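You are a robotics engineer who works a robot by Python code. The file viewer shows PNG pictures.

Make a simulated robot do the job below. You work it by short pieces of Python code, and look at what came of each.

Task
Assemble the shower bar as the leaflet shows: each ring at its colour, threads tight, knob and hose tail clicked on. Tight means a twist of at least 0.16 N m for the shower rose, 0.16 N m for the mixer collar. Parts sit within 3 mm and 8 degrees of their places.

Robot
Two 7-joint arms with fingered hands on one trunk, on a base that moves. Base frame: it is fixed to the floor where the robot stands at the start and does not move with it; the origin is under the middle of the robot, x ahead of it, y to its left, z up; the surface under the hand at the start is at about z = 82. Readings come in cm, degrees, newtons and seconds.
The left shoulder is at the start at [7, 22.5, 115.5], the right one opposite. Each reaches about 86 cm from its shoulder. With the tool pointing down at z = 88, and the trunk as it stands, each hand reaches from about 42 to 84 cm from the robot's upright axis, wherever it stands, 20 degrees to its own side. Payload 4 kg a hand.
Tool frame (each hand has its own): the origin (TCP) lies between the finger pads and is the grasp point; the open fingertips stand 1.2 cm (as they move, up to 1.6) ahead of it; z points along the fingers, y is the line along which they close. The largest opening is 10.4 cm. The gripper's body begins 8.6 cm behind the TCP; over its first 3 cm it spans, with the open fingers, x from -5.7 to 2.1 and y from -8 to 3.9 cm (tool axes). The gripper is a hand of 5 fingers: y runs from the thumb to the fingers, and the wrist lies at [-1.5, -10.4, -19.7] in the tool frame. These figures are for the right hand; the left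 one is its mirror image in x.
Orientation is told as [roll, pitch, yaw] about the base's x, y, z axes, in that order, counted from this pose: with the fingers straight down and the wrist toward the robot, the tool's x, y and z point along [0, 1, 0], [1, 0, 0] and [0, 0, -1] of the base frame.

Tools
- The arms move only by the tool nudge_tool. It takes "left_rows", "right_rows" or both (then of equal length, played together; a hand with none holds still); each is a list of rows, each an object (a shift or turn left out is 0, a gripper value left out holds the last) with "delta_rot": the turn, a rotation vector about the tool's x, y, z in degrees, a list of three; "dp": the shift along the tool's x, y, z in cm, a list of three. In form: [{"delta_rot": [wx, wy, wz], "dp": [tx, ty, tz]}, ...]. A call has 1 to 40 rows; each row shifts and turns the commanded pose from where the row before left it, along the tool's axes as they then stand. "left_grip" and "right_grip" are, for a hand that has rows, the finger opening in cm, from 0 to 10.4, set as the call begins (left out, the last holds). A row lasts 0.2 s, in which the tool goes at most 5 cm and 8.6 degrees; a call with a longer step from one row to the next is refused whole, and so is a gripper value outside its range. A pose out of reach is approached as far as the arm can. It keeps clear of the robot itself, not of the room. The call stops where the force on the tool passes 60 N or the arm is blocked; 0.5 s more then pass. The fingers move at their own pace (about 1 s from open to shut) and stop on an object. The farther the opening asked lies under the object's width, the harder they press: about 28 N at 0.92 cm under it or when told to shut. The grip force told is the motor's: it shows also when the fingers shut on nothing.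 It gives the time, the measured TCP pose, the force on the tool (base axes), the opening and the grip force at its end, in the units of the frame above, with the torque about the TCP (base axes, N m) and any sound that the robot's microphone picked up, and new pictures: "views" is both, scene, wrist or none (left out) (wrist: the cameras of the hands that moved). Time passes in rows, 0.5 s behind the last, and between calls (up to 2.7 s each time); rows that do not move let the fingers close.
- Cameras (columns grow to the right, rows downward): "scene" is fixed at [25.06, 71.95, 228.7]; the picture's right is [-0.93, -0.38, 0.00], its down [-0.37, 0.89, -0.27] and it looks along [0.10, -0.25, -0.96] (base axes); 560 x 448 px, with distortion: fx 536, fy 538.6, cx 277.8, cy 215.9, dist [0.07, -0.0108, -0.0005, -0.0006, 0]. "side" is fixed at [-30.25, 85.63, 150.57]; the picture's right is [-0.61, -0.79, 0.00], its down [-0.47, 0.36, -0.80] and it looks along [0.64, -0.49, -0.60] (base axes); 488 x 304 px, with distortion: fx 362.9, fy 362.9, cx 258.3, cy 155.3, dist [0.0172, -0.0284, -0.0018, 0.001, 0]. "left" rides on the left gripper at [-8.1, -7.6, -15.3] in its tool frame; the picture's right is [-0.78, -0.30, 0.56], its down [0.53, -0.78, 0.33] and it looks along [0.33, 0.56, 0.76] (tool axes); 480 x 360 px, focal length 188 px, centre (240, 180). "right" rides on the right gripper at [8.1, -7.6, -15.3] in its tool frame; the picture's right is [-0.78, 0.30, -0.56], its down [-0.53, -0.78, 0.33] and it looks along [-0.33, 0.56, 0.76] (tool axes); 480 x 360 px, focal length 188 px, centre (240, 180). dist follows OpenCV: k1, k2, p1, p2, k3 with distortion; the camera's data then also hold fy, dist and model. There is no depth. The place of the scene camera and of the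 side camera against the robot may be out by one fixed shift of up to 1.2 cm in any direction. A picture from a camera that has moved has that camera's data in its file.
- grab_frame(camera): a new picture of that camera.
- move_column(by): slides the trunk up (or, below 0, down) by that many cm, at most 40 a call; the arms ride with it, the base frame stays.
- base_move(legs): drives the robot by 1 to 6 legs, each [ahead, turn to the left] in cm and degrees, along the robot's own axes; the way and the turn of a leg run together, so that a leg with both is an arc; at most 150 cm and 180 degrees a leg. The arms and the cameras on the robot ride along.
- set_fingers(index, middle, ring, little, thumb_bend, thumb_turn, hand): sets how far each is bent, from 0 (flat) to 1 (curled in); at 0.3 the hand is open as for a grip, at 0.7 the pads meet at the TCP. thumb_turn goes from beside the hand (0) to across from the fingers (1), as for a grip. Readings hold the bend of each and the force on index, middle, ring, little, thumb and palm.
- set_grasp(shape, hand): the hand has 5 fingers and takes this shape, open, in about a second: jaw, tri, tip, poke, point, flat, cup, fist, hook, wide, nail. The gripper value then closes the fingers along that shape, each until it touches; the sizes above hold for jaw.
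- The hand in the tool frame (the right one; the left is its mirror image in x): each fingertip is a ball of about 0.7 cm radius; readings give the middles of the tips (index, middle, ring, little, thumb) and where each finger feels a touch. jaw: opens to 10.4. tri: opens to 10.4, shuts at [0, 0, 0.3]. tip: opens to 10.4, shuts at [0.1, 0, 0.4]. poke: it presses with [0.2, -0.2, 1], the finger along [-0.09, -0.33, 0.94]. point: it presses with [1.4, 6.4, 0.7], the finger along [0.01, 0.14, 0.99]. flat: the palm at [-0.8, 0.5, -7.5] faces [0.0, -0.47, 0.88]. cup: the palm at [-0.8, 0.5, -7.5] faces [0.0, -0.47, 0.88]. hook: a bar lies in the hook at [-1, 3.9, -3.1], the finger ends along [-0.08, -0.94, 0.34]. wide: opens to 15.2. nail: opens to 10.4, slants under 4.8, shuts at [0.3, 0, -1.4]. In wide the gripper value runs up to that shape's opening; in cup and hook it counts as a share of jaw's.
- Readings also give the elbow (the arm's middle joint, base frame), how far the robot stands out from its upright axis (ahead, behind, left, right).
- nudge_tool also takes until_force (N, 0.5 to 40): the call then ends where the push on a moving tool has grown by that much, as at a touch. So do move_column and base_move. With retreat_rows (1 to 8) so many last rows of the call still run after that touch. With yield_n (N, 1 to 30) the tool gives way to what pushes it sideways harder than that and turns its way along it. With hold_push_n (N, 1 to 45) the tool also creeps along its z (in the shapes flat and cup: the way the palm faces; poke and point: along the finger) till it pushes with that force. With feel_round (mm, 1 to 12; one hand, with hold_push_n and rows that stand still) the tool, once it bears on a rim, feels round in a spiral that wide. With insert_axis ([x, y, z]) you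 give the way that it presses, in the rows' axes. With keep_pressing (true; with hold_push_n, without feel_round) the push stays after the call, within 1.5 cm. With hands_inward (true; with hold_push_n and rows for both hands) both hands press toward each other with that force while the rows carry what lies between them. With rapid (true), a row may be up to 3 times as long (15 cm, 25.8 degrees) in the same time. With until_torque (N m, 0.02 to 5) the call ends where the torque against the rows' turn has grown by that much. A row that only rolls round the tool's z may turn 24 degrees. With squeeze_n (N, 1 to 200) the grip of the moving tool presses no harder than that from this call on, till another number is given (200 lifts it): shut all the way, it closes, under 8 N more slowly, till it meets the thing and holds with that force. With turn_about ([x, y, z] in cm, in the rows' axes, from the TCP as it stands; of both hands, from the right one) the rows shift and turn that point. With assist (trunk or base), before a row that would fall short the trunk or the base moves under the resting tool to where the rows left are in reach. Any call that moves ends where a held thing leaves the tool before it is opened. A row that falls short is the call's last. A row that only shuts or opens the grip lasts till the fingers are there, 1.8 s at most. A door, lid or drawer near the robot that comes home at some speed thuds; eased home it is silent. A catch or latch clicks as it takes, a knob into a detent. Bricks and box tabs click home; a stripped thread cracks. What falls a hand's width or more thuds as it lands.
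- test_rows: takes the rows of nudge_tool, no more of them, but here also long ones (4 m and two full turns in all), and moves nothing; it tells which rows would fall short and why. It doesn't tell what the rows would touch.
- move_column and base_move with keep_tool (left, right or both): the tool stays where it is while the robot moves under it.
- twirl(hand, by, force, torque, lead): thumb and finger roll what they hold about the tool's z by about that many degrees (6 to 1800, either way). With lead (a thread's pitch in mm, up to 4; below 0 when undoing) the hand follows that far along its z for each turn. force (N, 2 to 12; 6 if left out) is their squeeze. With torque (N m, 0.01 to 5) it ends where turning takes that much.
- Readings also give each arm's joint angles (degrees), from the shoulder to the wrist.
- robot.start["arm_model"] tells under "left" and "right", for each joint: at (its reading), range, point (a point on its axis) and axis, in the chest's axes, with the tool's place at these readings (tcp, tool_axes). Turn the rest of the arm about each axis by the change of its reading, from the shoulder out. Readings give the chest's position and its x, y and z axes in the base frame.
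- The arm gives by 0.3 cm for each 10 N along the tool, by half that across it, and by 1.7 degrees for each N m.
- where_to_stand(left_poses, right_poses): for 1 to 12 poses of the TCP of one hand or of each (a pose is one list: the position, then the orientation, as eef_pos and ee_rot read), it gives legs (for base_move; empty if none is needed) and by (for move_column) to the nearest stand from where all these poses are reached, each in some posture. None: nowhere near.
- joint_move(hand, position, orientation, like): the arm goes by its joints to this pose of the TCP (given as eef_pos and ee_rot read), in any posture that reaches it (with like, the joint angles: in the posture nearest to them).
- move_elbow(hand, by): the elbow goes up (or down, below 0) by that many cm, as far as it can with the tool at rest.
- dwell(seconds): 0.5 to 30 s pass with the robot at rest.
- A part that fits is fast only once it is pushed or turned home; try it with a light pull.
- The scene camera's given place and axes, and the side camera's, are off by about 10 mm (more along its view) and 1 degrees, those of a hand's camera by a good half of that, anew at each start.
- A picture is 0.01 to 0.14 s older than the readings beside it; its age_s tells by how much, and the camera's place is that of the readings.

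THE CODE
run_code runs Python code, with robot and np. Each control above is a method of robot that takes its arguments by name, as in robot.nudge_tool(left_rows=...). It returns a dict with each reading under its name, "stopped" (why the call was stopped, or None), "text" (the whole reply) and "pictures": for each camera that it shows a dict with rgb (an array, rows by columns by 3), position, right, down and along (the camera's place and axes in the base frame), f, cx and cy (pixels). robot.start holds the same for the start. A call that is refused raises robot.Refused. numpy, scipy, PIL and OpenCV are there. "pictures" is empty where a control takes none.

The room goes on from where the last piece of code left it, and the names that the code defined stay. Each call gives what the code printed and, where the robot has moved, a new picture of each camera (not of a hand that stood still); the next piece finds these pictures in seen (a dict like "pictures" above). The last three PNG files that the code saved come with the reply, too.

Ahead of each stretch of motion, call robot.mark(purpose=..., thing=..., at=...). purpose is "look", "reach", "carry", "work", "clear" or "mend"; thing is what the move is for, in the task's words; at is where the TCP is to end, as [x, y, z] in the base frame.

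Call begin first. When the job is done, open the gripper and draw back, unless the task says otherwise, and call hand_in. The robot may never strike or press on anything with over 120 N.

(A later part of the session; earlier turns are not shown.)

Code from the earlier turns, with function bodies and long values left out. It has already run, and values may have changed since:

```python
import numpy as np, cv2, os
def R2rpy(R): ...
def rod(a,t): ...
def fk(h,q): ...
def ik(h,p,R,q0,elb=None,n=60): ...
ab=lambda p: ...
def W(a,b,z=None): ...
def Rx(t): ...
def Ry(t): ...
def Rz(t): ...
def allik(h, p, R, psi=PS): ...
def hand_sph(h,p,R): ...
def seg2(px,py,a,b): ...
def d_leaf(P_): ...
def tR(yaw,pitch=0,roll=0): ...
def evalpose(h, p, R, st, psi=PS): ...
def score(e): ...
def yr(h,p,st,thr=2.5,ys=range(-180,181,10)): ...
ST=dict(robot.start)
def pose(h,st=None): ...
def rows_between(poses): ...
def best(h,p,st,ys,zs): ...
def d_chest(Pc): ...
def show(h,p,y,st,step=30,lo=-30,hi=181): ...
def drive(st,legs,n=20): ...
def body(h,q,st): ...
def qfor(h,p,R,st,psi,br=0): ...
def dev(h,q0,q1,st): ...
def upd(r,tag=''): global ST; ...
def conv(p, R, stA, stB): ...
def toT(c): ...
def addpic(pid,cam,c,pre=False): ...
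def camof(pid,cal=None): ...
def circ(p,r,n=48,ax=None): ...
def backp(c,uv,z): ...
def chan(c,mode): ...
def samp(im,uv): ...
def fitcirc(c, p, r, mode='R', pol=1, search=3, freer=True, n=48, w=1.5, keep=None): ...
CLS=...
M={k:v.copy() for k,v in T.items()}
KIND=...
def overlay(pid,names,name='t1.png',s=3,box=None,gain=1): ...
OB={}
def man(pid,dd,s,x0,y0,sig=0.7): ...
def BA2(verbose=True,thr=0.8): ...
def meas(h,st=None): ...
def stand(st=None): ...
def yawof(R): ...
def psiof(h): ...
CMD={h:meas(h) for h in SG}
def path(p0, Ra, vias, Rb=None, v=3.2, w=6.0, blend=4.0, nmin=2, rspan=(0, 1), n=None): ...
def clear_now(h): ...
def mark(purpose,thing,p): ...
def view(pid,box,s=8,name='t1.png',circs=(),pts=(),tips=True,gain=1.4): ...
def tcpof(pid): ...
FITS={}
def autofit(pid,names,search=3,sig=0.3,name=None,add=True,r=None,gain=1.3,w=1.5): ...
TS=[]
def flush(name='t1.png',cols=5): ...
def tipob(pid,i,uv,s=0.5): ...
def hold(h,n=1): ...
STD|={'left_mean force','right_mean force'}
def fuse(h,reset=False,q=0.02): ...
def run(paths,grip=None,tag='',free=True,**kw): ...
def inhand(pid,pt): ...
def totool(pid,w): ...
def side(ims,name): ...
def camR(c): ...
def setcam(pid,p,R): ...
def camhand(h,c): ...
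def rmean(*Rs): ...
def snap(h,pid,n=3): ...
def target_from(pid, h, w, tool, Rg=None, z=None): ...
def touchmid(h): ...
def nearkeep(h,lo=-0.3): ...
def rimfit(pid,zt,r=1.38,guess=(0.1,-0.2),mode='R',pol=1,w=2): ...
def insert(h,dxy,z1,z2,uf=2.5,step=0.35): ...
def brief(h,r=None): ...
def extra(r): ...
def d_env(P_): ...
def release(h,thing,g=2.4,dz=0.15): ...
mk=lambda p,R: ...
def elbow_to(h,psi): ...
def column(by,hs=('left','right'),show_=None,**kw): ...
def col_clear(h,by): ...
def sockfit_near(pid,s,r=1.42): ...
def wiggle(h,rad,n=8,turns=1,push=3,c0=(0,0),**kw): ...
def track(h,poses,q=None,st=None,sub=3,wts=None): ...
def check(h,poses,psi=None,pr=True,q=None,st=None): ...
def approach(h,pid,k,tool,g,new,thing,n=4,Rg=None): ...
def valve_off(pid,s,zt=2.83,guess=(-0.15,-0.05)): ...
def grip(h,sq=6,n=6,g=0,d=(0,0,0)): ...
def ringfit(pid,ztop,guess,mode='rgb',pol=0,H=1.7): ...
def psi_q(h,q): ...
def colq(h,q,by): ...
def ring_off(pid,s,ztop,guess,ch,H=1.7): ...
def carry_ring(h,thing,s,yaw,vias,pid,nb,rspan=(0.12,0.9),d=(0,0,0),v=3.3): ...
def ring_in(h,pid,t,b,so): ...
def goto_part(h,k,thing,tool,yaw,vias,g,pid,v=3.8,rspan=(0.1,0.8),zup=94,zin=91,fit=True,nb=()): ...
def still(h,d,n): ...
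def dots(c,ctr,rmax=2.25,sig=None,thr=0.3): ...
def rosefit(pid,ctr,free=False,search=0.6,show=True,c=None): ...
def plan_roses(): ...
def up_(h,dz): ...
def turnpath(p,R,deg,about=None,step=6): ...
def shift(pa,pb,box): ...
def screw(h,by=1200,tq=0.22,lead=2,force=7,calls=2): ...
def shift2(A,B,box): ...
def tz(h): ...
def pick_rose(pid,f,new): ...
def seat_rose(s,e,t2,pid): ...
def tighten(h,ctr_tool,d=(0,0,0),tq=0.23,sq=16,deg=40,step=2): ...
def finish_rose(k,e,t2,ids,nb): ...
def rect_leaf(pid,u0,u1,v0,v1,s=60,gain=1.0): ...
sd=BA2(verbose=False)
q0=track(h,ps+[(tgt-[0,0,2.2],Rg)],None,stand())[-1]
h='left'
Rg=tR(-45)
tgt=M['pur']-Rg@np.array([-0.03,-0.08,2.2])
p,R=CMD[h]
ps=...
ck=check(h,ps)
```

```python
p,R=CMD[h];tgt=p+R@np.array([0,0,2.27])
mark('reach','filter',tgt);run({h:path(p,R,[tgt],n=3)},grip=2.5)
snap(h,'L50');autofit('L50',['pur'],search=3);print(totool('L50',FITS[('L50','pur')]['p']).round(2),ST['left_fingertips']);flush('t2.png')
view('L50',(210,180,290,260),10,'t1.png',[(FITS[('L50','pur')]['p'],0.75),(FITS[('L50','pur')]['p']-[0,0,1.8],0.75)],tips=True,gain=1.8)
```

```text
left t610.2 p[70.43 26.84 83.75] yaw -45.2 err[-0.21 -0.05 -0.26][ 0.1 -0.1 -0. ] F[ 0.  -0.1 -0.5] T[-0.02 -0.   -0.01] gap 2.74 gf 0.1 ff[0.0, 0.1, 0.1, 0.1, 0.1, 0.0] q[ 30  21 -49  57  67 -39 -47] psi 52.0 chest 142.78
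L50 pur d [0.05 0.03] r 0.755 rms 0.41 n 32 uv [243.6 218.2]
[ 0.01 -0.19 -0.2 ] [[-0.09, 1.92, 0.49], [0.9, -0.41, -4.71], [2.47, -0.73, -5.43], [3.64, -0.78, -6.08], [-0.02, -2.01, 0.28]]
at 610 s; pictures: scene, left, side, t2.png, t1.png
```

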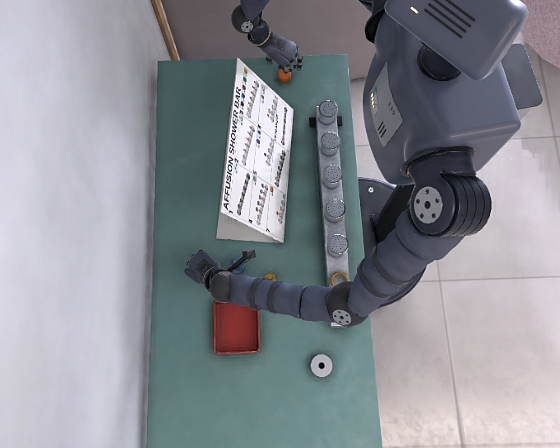

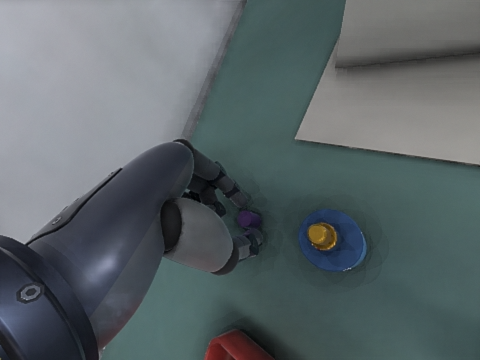

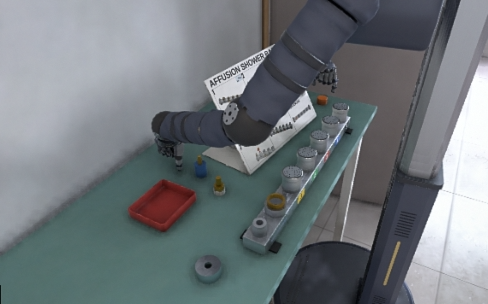

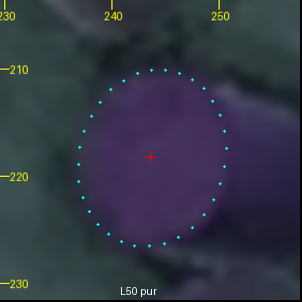

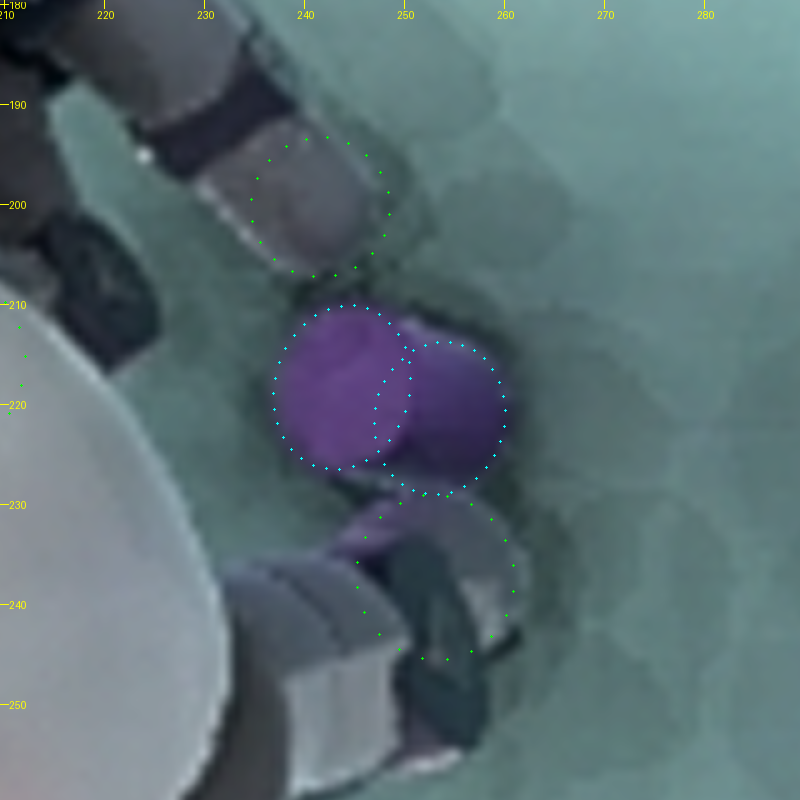

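```python
c=camof('L49')
def tri(obs):
    A=np.zeros((3,3));b=np.zeros(3)
    for pid,uv in obs:
        c=camof(pid);d=backp(c,np.array(uv,float),80)[0]-c['position'];d/=np.linalg.norm(d);P=np.eye(3)-np.outer(d,d);A+=P;b+=P@c['position']
    return np.linalg.solve(A,b)
w=tri([('L49',(336.5,241.3)),('L50',(332.8,240)),('L31',(224.2,112.5))]);print('blue top',w.round(2))
w2=tri([('L49',(327,237)),('L50',(316,233)),('L31',(212.8,101))]);print('ball',w2.round(2))
M['cb']=w;KIND['cb']='cb';CLS['cb']=(1.72,'yel',-1)
for pid in ['L49','L50']:
    ff=fitcirc(camof(pid),M['cb'],1.72,'yel',-1,search=3,w=1.5,keep=lambda uv,nr:(nr[:,0]*0.9+nr[:,1]*0.4<0.55));FITS[(pid,'cb')]=ff;OB[(pid,'cb')]=(ff['uv'],0.25);print(pid,ff['p'].round(2),round(ff['r'],3),ff['n'],ff['uv'].round(1))
OB[('L31','cb')]=(np.array([224.2,112.5]),0.6)
sd=BA2(verbose=False);print({k:(M[k].round(2),sd[k].round(2)) for k in ['pur','cb','cart']})
for pid in ['L49','L50']: print(pid,tcpof(pid)[0].round(2),totool(pid,M['pur']).round(2),totool(pid,M['cb']).round(2))
ims=[view(pid,(295,205,375,275),7,None,[(M['cb'],1.72),(np.r_[M['cb'][:2],82.17],1.72),(np.r_[M['cb'][:2],87.8],0.65),(np.r_[M['cb'][:2],88.8],0.45)],tips=False,gain=1.6) for pid in ['L49','L50']]
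ims.append(view('L31',(195,88,265,143),9,None,[(M['cb'],1.72),(np.r_[M['cb'][:2],82.17],1.72),(np.r_[M['cb'][:2],87.8],0.65),(np.r_[M['cb'][:2],88.8],0.45),(M['pur'],0.75),(np.r_[M['pur'][:2],82.17],0.75)],tips=False))
side(ims,'t1.png')
```

```text
blue top [62.68 26.27 86.21]
ball [62.9  26.23 88.71]
L49 [62.92 26.19 86.21] 1.759 35 [334.5 240.3]
L50 [62.81 26.25 86.21] 1.751 35 [327.5 238.1]
{'pur': (array([70.33, 26.97, 84.1 ]), array([0.05, 0.04, 0.11])), 'cb': (array([62.85, 26.25, 86.11]), array([0.06, 0.04, 0.15])), 'cart': (array([62.79, 26.23, 88.64]), array([0.1 , 0.09, 0.22]))}
L49 [70.52 26.92 86.19] [-0.09 -0.17  2.09] [-5.92 -4.94  0.1 ]
L50 [70.54 26.85 83.8 ] [-0.05 -0.23 -0.3 ] [-5.87 -5.   -2.31]
at 610 s; pictures: t1.png
```

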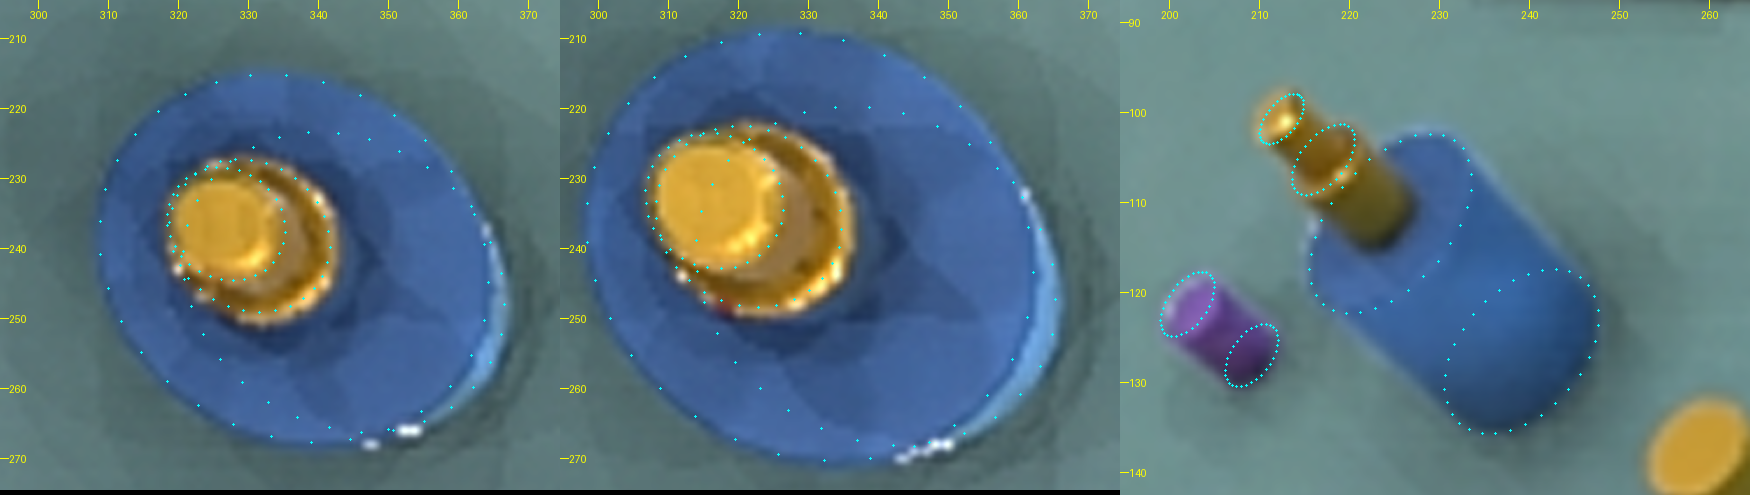

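```python
h='left'
r=grip(h,sq=6,n=5,d=(0.02,-0.1,-0.12));print(ST.get('left_touch'),ST['left_fingertips'])
snap(h,'L51')
def pur_off(pid,ztop=-0.1,g=(-0.03,-0.1),tgt=None):
    c=camof(pid)
    ft=fitcirc(c,inhand(pid,[g[0],g[1],ztop]),0.75,'red',1,search=2,freer=False,w=1.5,keep=lambda uv,nr:nr[:,0]<0.45);t=totool(pid,ft['p'])
    fb=fitcirc(c,inhand(pid,[t[0],t[1],ztop+1.85]),0.75,'rgb',0,search=0,freer=False,w=1.8,keep=lambda uv,nr:(nr[:,0]>0.2)&(nr[:,1]<0.75));b=totool(pid,fb['p']) if fb else t*np.nan
    TS.append(view(pid,(225,195,285,255),8,None,[(ft['p'],0.75)]+([(fb['p'],0.75)] if fb else [])+([(M[tgt],0.84),(M[tgt],1.7)] if tgt else []),[ft['uv']],tips=False,gain=1.5))
    print(pid,'top',t.round(2),ft['n'],'bottom',b.round(2),fb['n'] if fb else 0);return t,b
t,b=pur_off('L51');flush('t1.png')
```

```text
left t611.7 p[70.31 26.94 84.  ] yaw -45.1 err[-0.18 -0.02 -0.02][ 0.  -0.   0.1] F[-0.9  0.4 -0.4] T[ 0.03  0.03 -0.01] gap 1.48 gf 6.4 ff[4.8, 0.0, 0.0, 0.1, 4.7, 0.0] q[ 30  22 -49  57  66 -39 -46] psi 52.0 chest 142.78
     {'left_touch': [[-0.03, 0.76, 0.43], None, None, None, [0.13, -0.68, 0.3]]}
[[-0.03, 0.76, 0.43], None, None, None, [0.13, -0.68, 0.3]] [[-0.04, 1.32, 0.45], [0.81, -0.29, -5.12], [2.54, -0.74, -5.96], [3.58, -0.72, -6.49], [-0.08, -1.33, 0.26]]
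L51 top [-0.05 -0.06 -0.1 ] 22 bottom [-0.02  0.08  1.75] 12
at 612 s; pictures: scene, left, side, t1.png
```

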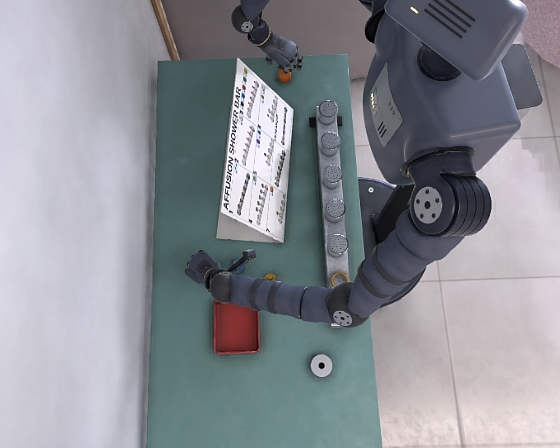

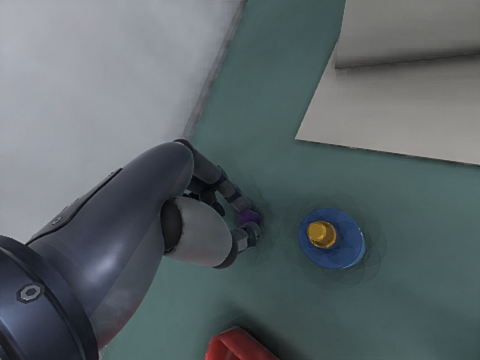

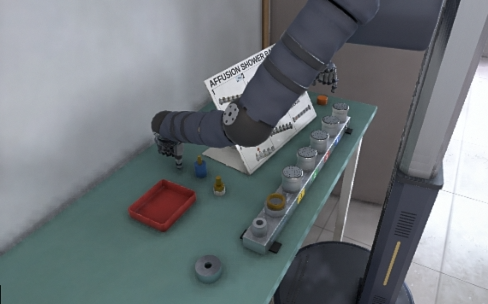

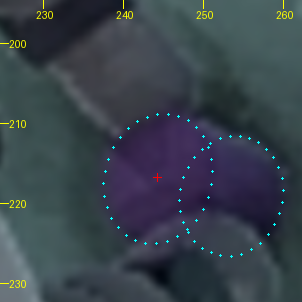

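```python
p,R=CMD[h];Rg=tR(-10);tgt=np.r_[M['inlet'][:2],92.6]-Rg@np.array([-0.03,0,0])
ps=path(p,R,[np.r_[p[:2],92.5],[58,33,94],np.r_[tgt[:2]+[1,0],94.3],tgt],Rg,v=3.8,rspan=(0.25,0.85),blend=4);ck=check(h,ps)
print([q[0].round(1).tolist() for q in ps])
if ck[2] and ck[0]>3:
    mark('carry','filter',tgt);run({h:ps})
    snap(h,'L52');t,b=pur_off('L52',tgt='inlet');autofit('L52',['mix'],search=3);print(totool('L52',M['inlet']).round(2));flush('t2.png')
    view('L52',(220,180,310,260),10,'t1.png',[(M['inlet'],0.84),(M['inlet'],1.7)],tips=False,gain=1.2)
```

```text
check left 15 rows; hand 5.6 arm 12.6 self 9.4 end q [-60  53   1 123  10 -21  28] margin [  6  44  98  19  98  67 126] | every row is in reach
[[70.4, 26.9, 84.0], [70.4, 26.9, 85.2], [70.4, 26.9, 87.6], [69.9, 27.2, 91.0], [67.3, 28.5, 92.8], [64.2, 30.0, 93.3], [61.0, 31.5, 93.6], [57.8, 33.0, 93.9], [54.4, 34.2, 94.0], [51.1, 35.4, 94.1], [47.7, 36.5, 94.1], [44.4, 37.7, 94.2], [41.0, 38.8, 94.2], [37.7, 40.0, 94.2], [35.5, 40.6, 93.6], [34.9, 40.6, 92.6]]
left t615.1 p[34.83 40.63 92.54] yaw -10.3 err[-0.02 -0.   -0.06][ 0.1 -0.2 -0.3] F[0.  0.  0.5] T[ 0.04 -0.01  0.05] gap 1.28 gf 5.9 ff[4.8, 0.0, 0.0, 0.1, 4.9, 0.0] q[-60  53   1 123   9 -20  28] psi 115.0 chest 142.78
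     {'left_touch': [[-0.01, 0.76, 0.47], None, None, None, [0.06, -0.74, 0.24]]}
L52 top [-0.09 -0.1  -0.1 ] 21 bottom [-0.06 -0.03  1.75] 17
L52 mix d [0.04 0.02] r 1.806 rms 0.14 n 48 uv [324.1 166.6]
[-0.02 -0.02  3.32]
at 615 s; pictures: scene, left, side, t2.png, t1.png
```

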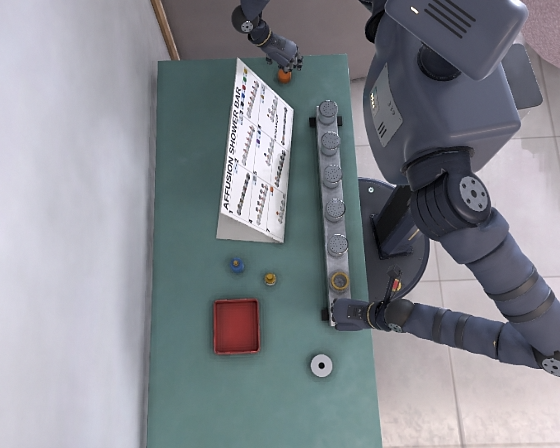

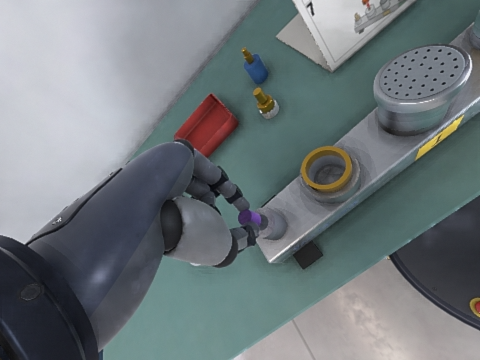

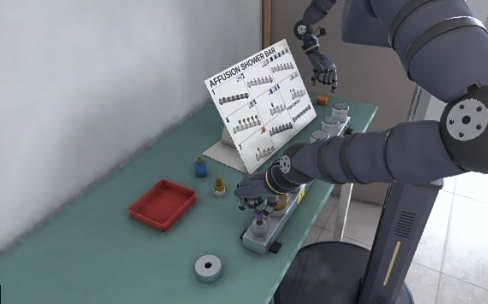

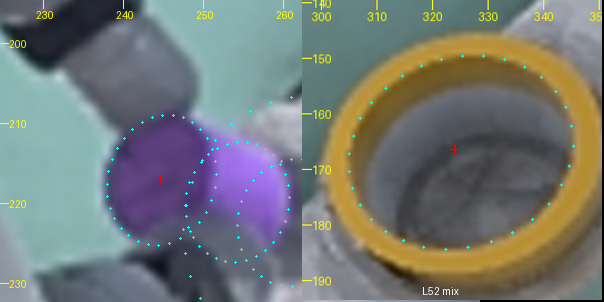

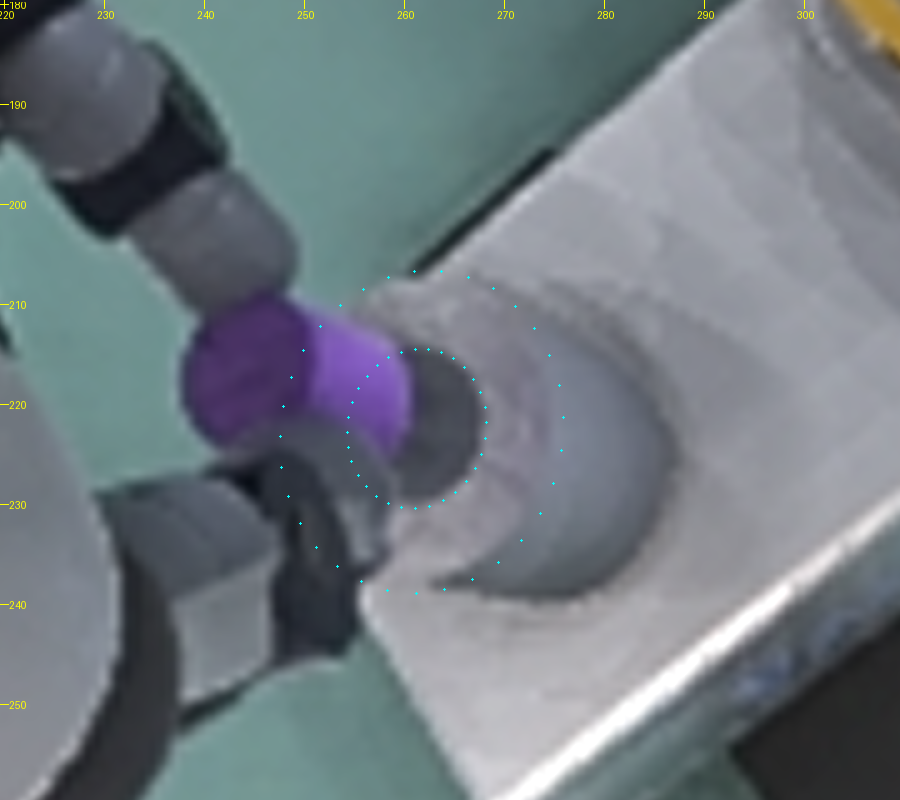

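```python
fi=fitcirc(camof('L52'),M['inlet'],0.84,'dark',1,search=1,freer=False,w=1.5,keep=lambda uv,nr:nr[:,0]>-0.1);print(fi['p'].round(2),fi['n'],fi['rms'])
fi2=fitcirc(camof('L52'),M['inlet'],0.84,'dark',1,search=1,freer=True,w=1.5,keep=lambda uv,nr:nr[:,0]>-0.1);print(fi2['p'].round(2),fi2['r'],fi2['n'],fi2['rms'])
OB[('L52','inlet')]=(fi['uv'],0.25)
ff=rosefit('L52',M['A5'],free='z',show=False);OB[('L52','A5')]=(ff['uv'],0.3)
BA2(verbose=False)
t,b=pur_off('L52',tgt='inlet');TS.clear()
so=totool('L52',backp(camof('L52'),fi['uv'],M['inlet'][2])[0]);print('bore in tool',so.round(2),M['inlet'].round(2),tcpof('L52')[0].round(2),CMD[h][0].round(2))
```

```text
[34.92 40.62 89.22] 25 0.02908813010615891
[34.92 40.62 89.22] 0.8448382620986649 25 0.14500135040010298
L52 rose [35.16 22.64 91.38] phase 55.2 tilt [0. 0.] n 36 rms 0.08
L52 top [-0.09 -0.11 -0.1 ] 21 bottom [-0.06 -0.04  1.75] 17
bore in tool [0.01 0.04 3.33] [34.85 40.6  89.23] [34.81 40.59 92.56] [34.84 40.63 92.56]
at 615 s; pictures: none, as the robot has not moved
```

```python
mark('carry','filter',np.r_[CMD[h][0][:2],90.45])
r=insert(h,(0.07,0.08),91.25,90.43,uf=2.5,step=0.2)
snap(h,'L53');t,b=pur_off('L53',tgt='inlet');autofit('L53',['mix'],search=3);flush('t2.png');print(ST.get('left_touch'))
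view('L53',(220,180,310,260),10,'t1.png',[(M['inlet'],0.84),(M['inlet'],1.55)],tips=False,gain=1.2)
```

```text
left t616.8 p[34.94 40.69 90.9 ] yaw -10.4 err[0.01 0.01 0.47][ 0.   0.  -0.2] F[-0.6  0.2 -0.5] T[0.03 0.02 0.03] gap 1.33 gf 4.2 ff[4.0, 0.0, 0.0, 0.0, 4.0, 0.0] q[-57  52  -2 120   9 -20  28] psi 114.0 chest 142.78
    stopped in row 5 (left hand): the force on the tool changed by as much as was asked; the commanded pose now lies on the row's line, as far along as th {'left_touch': [[-0.02, 0.75, 0.39], None, None, None, [0.02, -0.78, 0.33]]}
L53 top [-0.09 -0.08 -0.1 ] 21 bottom [nan nan nan] 0
L53 mix d [-0.09  0.01] r 1.797 rms 0.15 n 48 uv [321.7 161. ]
[[-0.02, 0.75, 0.39], None, None, None, [0.02, -0.78, 0.33]]
at 617 s; pictures: scene, left, side, t2.png, t1.png
```

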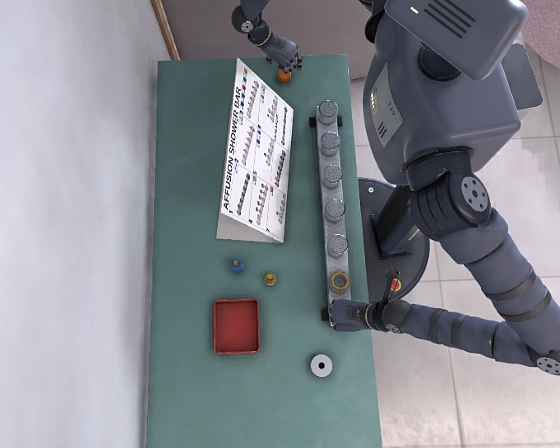

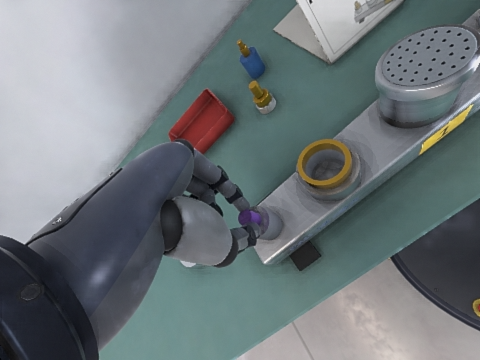

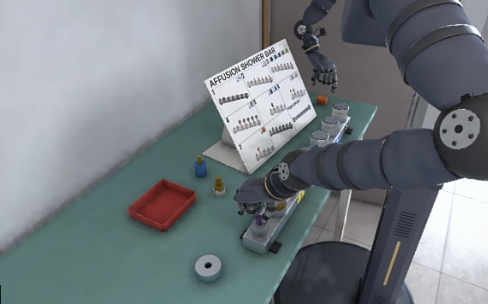

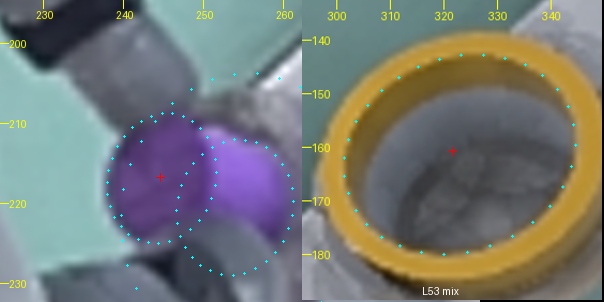

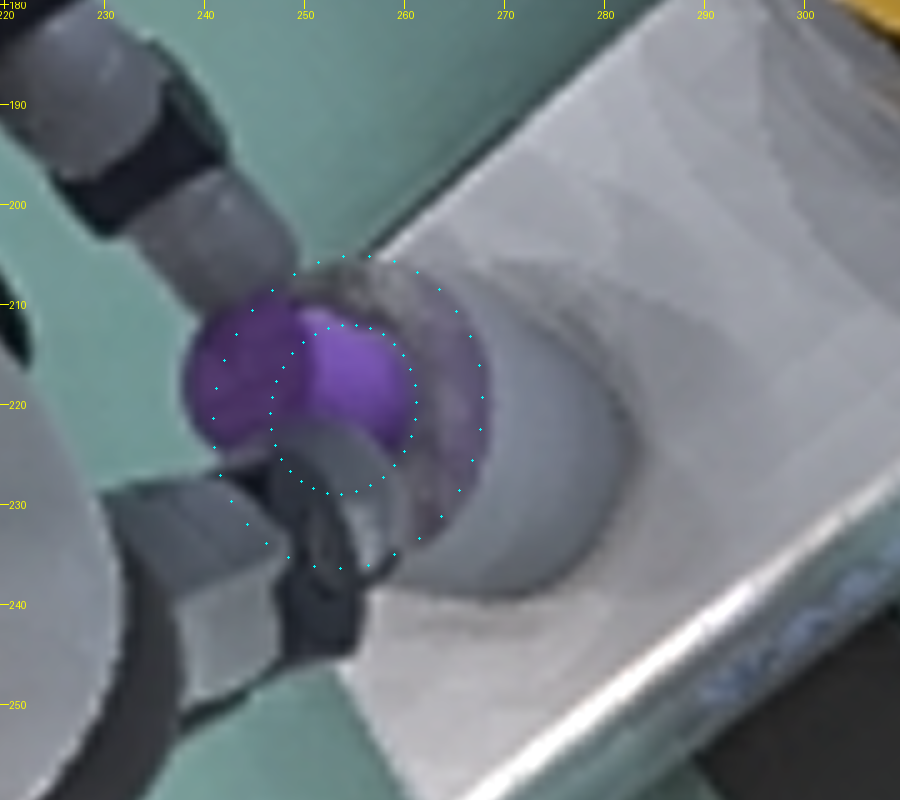

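```python
ff=rosefit('L53',M['A5'],free='z',show=False);OB[('L53','A5')]=(ff['uv'],0.3)
BA2(verbose=False);print(tcpof('L53')[0].round(2),'bore in tool',totool('L53',M['inlet']+[0.04,0.01,0]).round(2))
t,b=pur_off('L53',tgt='inlet');TS.clear()
ims=[view(pid,(234,203,274,235),20,None,([(inhand(pid,[-0.06,-0.04,1.75]),0.75)]),tips=False,gain=1.5) for pid in ['L52','L53']]
side(ims,'t1.png')
view('L53',(234,203,274,235),20,'t2.png',[(M['inlet']+[0.04,0.01,0],0.84)],tips=False,gain=1.5)
```

```text
L53 rose [35.05 22.61 91.3 ] phase 55.1 tilt [0. 0.] n 36 rms 0.11
[35.   40.6  90.98] bore in tool [-0.02 -0.12  1.75]
L53 top [-0.09 -0.09 -0.1 ] 21 bottom [nan nan nan] 0
at 617 s; pictures: t1.png, t2.png
```

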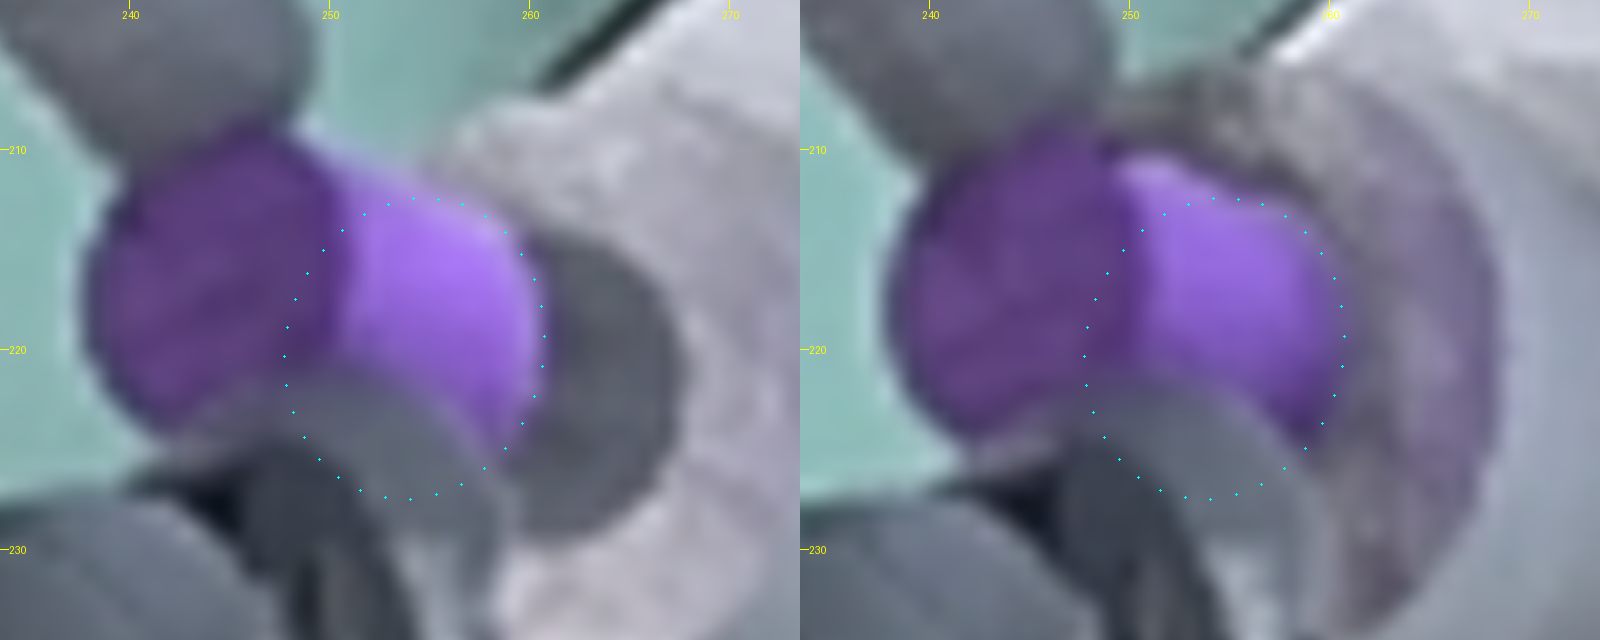

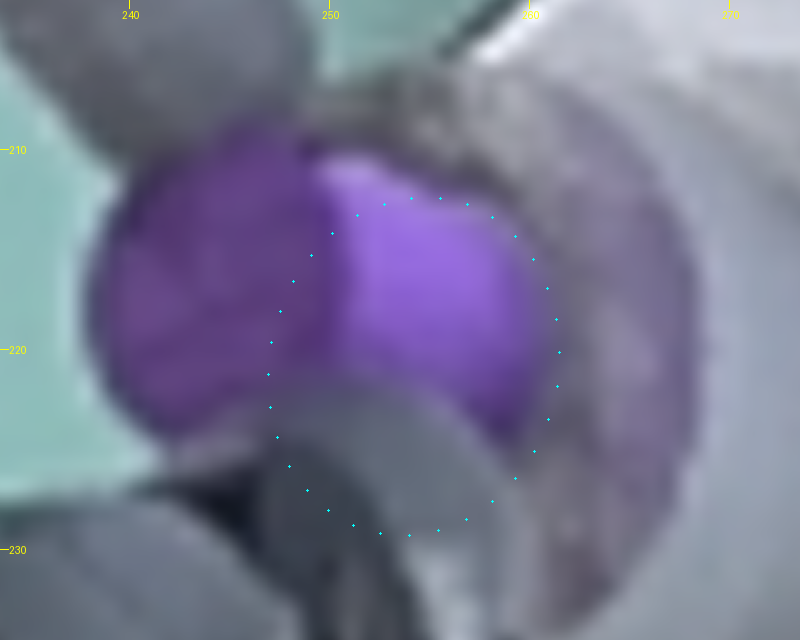

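```python
r=wiggle(h,0.03,n=7,turns=1,push=2.5,c0=(0.03,-0.09))
snap(h,'L54');t,b=pur_off('L54',tgt='inlet');autofit('L54',['mix'],search=3);flush('t2.png');print(ST.get('left_touch'))
view('L54',(230,195,280,245),16,'t1.png',[(M['inlet'],0.84),(M['inlet'],1.55)],tips=False,gain=1.4)
```

```text
left t618.5 p[34.92 40.7  90.44] yaw -10.4 err[ 0.06 -0.04 -0.46][0. 0. 0.] F[-0.2 -0.4  0.4] T[-0.02  0.01  0.01] gap 1.33 gf 2.7 ff[2.9, 0.1, 0.0, 0.0, 2.8, 0.0] q[-56  52  -3 119   9 -19  27] psi 114.0 chest 142.78
     {'left_touch': [[0.01, 0.78, 0.37], None, None, None, [0.2, -0.75, 0.27]]}
L54 top [-0.07 -0.12 -0.1 ] 22 bottom [0.04 0.1  1.75] 12
L54 mix d [0.01 0.02] r 1.801 rms 0.14 n 48 uv [320.3 157.4]
[[0.01, 0.78, 0.37], None, None, None, [0.2, -0.75, 0.27]]
at 618 s; pictures: scene, left, side, t2.png, t1.png
```

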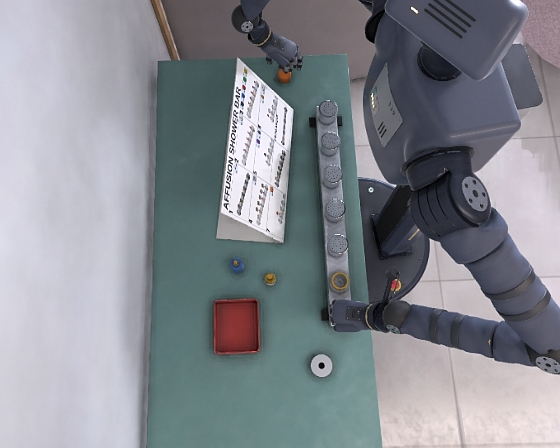

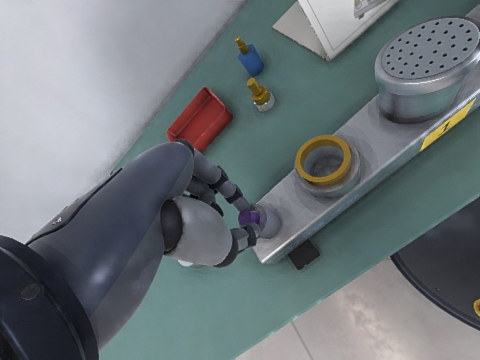

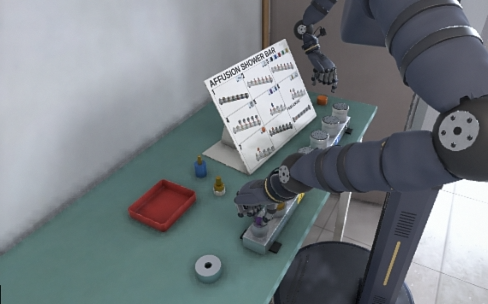

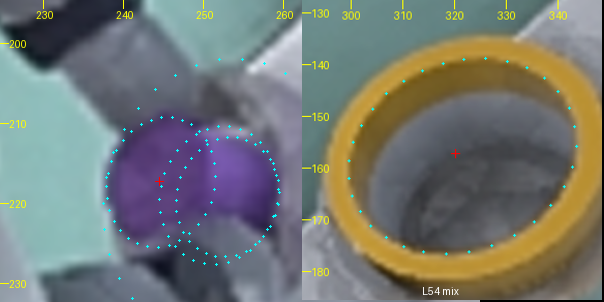

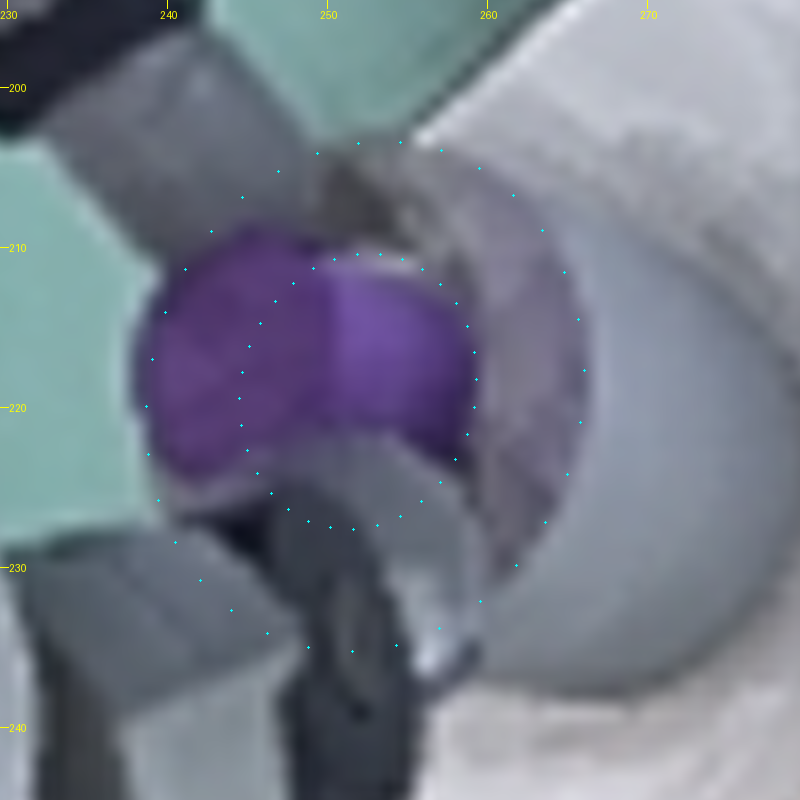

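```python
r=release(h,'filter',g=2.8,dz=0.5)
snap(h,'L55');print(r.get('sound'),[k for k in r if k not in STD])
view('L55',(225,190,285,250),14,'t1.png',[(M['inlet'],0.84),(M['inlet'],1.55)],tips=False,gain=1.5)
```

```text
left t619.3 p[34.9  40.8  90.91] yaw -10.4 err[-0.02  0.1  -0.03][0. 0. 0.] F[-0.2  0.2  0.4] T[-0.01  0.03  0.01] gap 1.95 gf 0.1 ff[0.0, 0.0, 0.0, 0.1, 0.1, 0.0] q[-57  52  -2 120   9 -19  28] psi 114.0 chest 142.78
None []
at 619 s; pictures: scene, left, side, t1.png
```

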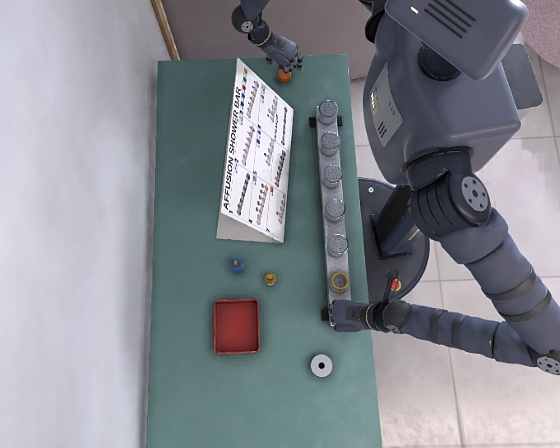

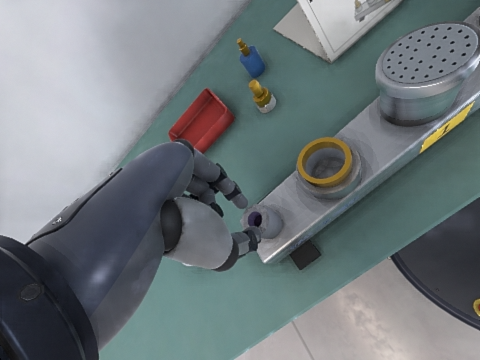

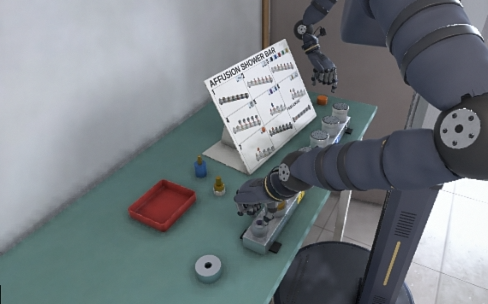

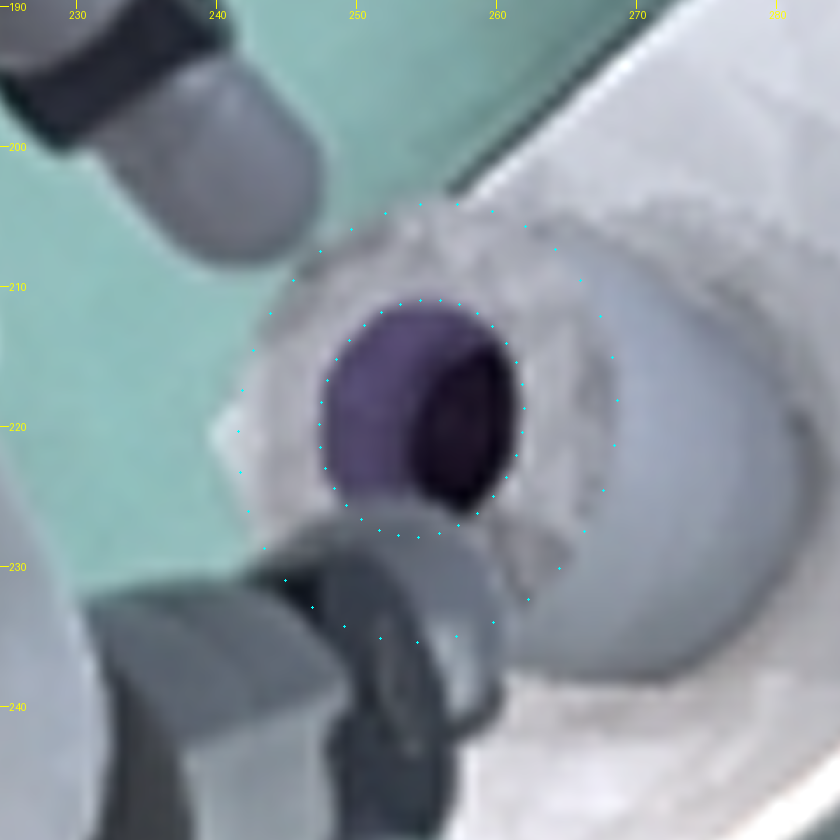

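```python
fi=fitcirc(camof('L55'),M['inlet'],0.84,'dark',1,search=1,freer=False,w=1.5,keep=lambda uv,nr:nr[:,1]<0.5);OB[('L55','inlet')]=(fi['uv'],0.2);autofit('L55',['mix'],search=3);TS.clear()
ff=rosefit('L55',M['A5'],free='z',show=False);OB[('L55','A5')]=(ff['uv'],0.3)
p,R=CMD[h];Rg=tR(-42);tgt=M['cb']-Rg@np.array([-0.03,-0.05,2.2])
ps=path(p,R,[np.r_[p[:2],94],[50,36,94.5],np.r_[tgt[:2]+[-0.3,0.3],93.3],tgt],Rg,v=3.6,rspan=(0.15,0.8),blend=3);ck=check(h,ps);c2=check(h,path(tgt,Rg,[tgt-[0,0,2.3]]),q=ck[3])
print([q[0].round(1).tolist() for q in ps])
def cart_fit(pid,w,name=None):
    ff=fitcirc(camof(pid),w,1.75,'yel',-1,search=3,w=1.5,freer=True,keep=lambda uv,nr:nr[:,0]<0.35)
    return ff
if ck[2] and min(ck[0],c2[0])>3:
    mark('reach','cartridge',tgt);run({h:ps},grip=5.2)
    snap(h,'L56');ff=cart_fit('L56',M['cb']);print(ff['p'].round(2),ff['r'],ff['n'],totool('L56',ff['p']).round(2))
    view('L56',(210,170,310,270),8,'t1.png',[(ff['p'],ff['r']),(np.r_[ff['p'][:2],82.17],1.75)],tips=True,gain=1.5)
```

```text
L55 mix d [-0.01  0.04] r 1.802 rms 0.15 n 48 uv [321.9 159.3]
L55 rose [35.12 22.64 91.35] phase 55.2 tilt [0. 0.] n 36 rms 0.11
check left 13 rows; hand 3.3 arm 13.4 self 12.8 end q [ 20  35 -51  87  51 -40 -20] margin [  7  58  96  19 113  70 143] | every row is in reach
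check left 2 rows; hand 3.3 arm 12.8 self 12.4 end q [ 20  33 -52  82  52 -37 -23] margin [ 86  56  95  57 112  75 149] | not tested
[[34.9, 40.7, 90.9], [34.9, 40.7, 92.1], [36.1, 40.4, 93.8], [39.3, 39.4, 94.1], [42.6, 38.3, 94.3], [45.9, 37.3, 94.4], [49.2, 36.1, 94.4], [52.1, 34.4, 94.3], [54.9, 32.3, 94.0], [57.6, 30.3, 93.8], [60.4, 28.2, 93.5], [62.5, 26.6, 91.7], [62.8, 26.3, 89.5], [62.9, 26.2, 88.3]]
left t622.4 p[62.87 26.37 88.42] yaw -41.6 err[-0.03  0.13  0.11][-0.3 -0.   0.4] F[-0.8 -0.2 -0.4] T[ 0.   -0.02 -0.01] gap 5.19 gf 0.2 ff[0.2, 0.0, 0.1, 0.0, 0.0, 0.0] q[ 20  35 -51  87  51 -40 -19] psi 59.0 chest 142.78
[62.83 26.23 86.11] 1.7655811591671293 19 [-0.09 -0.02  2.24]
at 622 s; pictures: scene, left, side, t1.png
```

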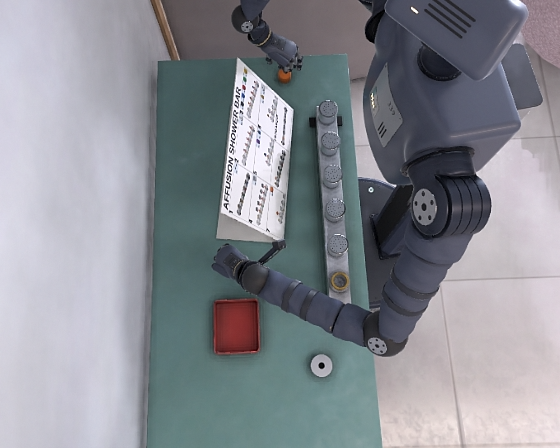

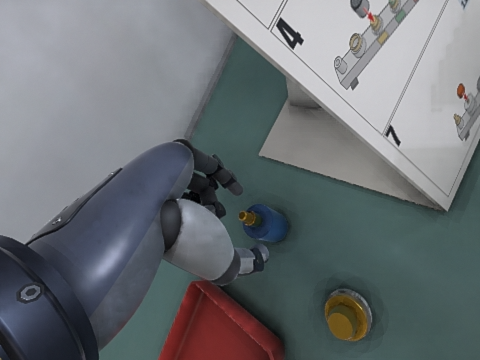

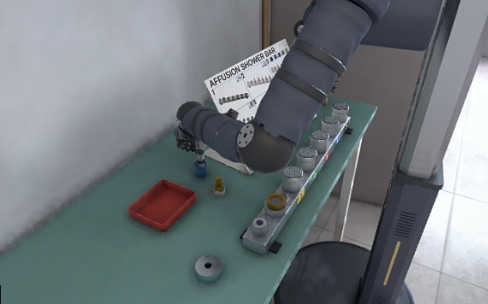

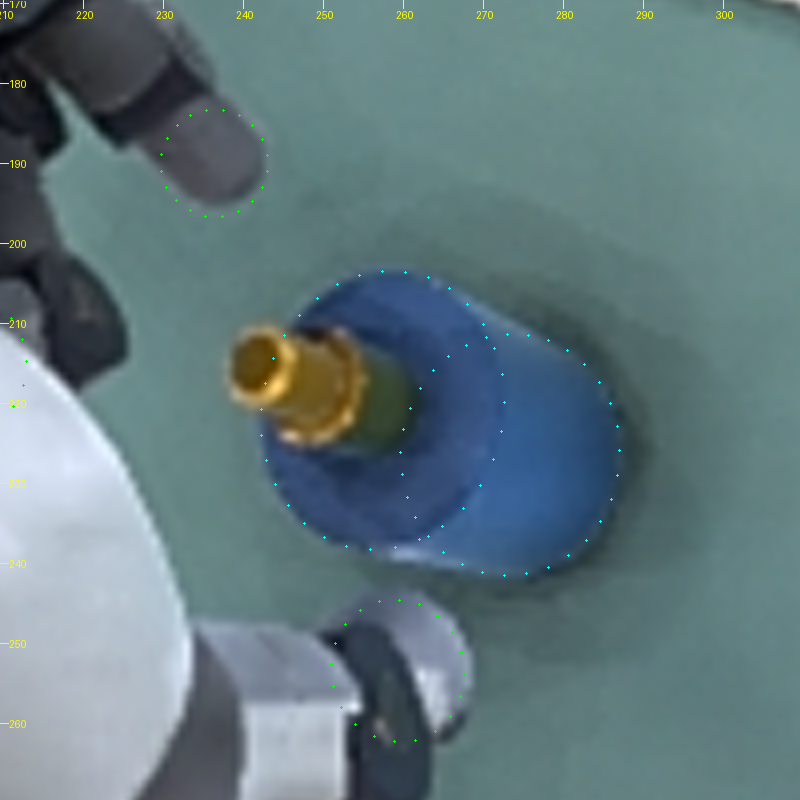

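```python
OB[('L56','cb')]=(ff['uv'],0.3)
p,R=CMD[h];tgt=p+R@np.array([-0.07,0.04,2.35])
mark('reach','cartridge',tgt);run({h:path(p,R,[tgt],n=3)},grip=4.7)
grip(h,sq=8,n=4);print(ST.get('left_touch'))
def cart_off(pid,zt=-0.1,g=(-0.02,-0.06),tgt=None):
    c=camof(pid)
    ft=fitcirc(c,inhand(pid,[g[0],g[1],zt]),1.76,'yel',-1,search=2,freer=False,w=1.5,keep=lambda uv,nr:(nr[:,0]<0.2)&((nr[:,0]<-0.3)|(nr[:,1]<-0.5)));t=totool(pid,ft['p'])
    fs=fitcirc(c,inhand(pid,[t[0],t[1],zt-2.8]),0.43,'yel',1,search=2,freer=True,w=1.2,n=32,keep=lambda uv,nr:nr[:,0]<0.4);s_=totool(pid,fs['p']) if fs else t*np.nan
    fb=fitcirc(c,inhand(pid,[t[0],t[1],zt+3.95]),1.76,'yel',-1,search=0,freer=False,w=1.8,keep=lambda uv,nr:(nr[:,0]>-0.1));b=totool(pid,fb['p']) if fb else t*np.nan
    TS.append(view(pid,(215,190,295,255),8,None,[(ft['p'],1.76)]+([(fb['p'],1.76)] if fb else [])+([(fs['p'],fs['r'])] if fs else [])+([(M[tgt],1.81)] if tgt else []),[ft['uv']],tips=False,gain=1.4))
    print(pid,'spigot',s_.round(2),'top',t.round(2),ft['n'],'bottom',b.round(2),fb['n'] if fb else 0);return t,b
snap(h,'L57');t,b=cart_off('L57')
p,R=CMD[h];Rg=tR(-22);tgt=np.r_[M['mix'][:2],94.6]-Rg@np.array([t[0],t[1],0])
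ps=path(p,R,[np.r_[p[:2],94],[52,30,96],np.r_[tgt[:2]+[1,0],96],tgt],Rg,v=3.6,rspan=(0.4,0.9),blend=3.5);ck=check(h,ps)
print([q[0].round(1).tolist() for q in ps])
if 2.9<ST['left_finger_gap']<3.7 and np.abs(t[:2]).max()<0.3 and ck[2] and ck[0]>2.5:
    mark('carry','cartridge',tgt);run({h:ps})
    snap(h,'L58');t,b=cart_off('L58',tgt='mix')
ims=list(TS);TS.clear();side(ims,'t1.png')
```

```text
left t623.5 p[63.08 26.38 86.09] yaw -41.6 err[0.21 0.14 0.05][-0.1 -0.   0.1] F[-0.2  0.3  0.4] T[ 0.   -0.01  0.02] gap 4.66 gf 0.0 ff[0.0, 0.3, 0.0, 0.0, 0.1, 0.0] q[ 20  33 -52  82  52 -37 -22] psi 59.0 chest 142.78
left t625.6 p[63.05 26.41 86.08] yaw -41.6 err[0.1  0.1  0.02][ 0.  -0.1  0.1] F[0.  0.3 0.2] T[0.01 0.   0.02] gap 2.97 gf 8.6 ff[7.5, 0.0, 0.1, 0.1, 7.6, 0.0] q[ 20  33 -52  82  52 -37 -22] psi 59.0 chest 142.78
     {'left_touch': [[-0.02, 1.67, 0.46], None, None, None, [-0.14, -1.71, 0.33]]}
[[-0.02, 1.67, 0.46], None, None, None, [-0.14, -1.71, 0.33]]
L57 spigot [-0.18 -0.08 -2.9 ] top [-0.12  0.01 -0.1 ] 17 bottom [-0.08 -0.02  3.85] 23
check left 13 rows; hand 3.4 arm 12.8 self 12.4 end q [-51  58 -15 131  -1 -29  33] margin [ 15  56  95  11 112  68 139] | every row is in reach
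[[63.0, 26.3, 86.1], [63.0, 26.3, 87.2], [63.0, 26.3, 89.4], [62.6, 26.5, 92.6], [60.2, 27.3, 94.5], [57.1, 28.3, 95.1], [54.0, 29.3, 95.6], [50.8, 30.1, 95.9], [47.6, 30.6, 96.0], [44.3, 31.1, 96.0], [41.1, 31.5, 96.0], [37.8, 32.0, 95.9], [35.7, 32.2, 95.4], [35.0, 32.2, 94.6]]
left t628.7 p[34.99 32.12 94.65] yaw -22.3 err[-0.02 -0.09  0.05][ 0.3  0.2 -0.3] F[-0.1 -1.  -1.1] T[-0.   -0.01  0.01] gap 2.97 gf 8.2 ff[7.4, 0.0, 0.0, 0.0, 7.4, 0.0] q[-50  58 -16 132  -2 -30  33] psi 111.0 chest 142.78
     {'left_touch': [[-0.16, 1.66, 0.36], None, None, None, [-0.09, -1.8, 0.32]]}
L58 spigot [-0.21 -0.06 -2.9 ] top [-0.17 -0.03 -0.1 ] 17 bottom [-0.08 -0.04  3.85] 21
at 629 s; pictures: scene, left, side, t1.png
```

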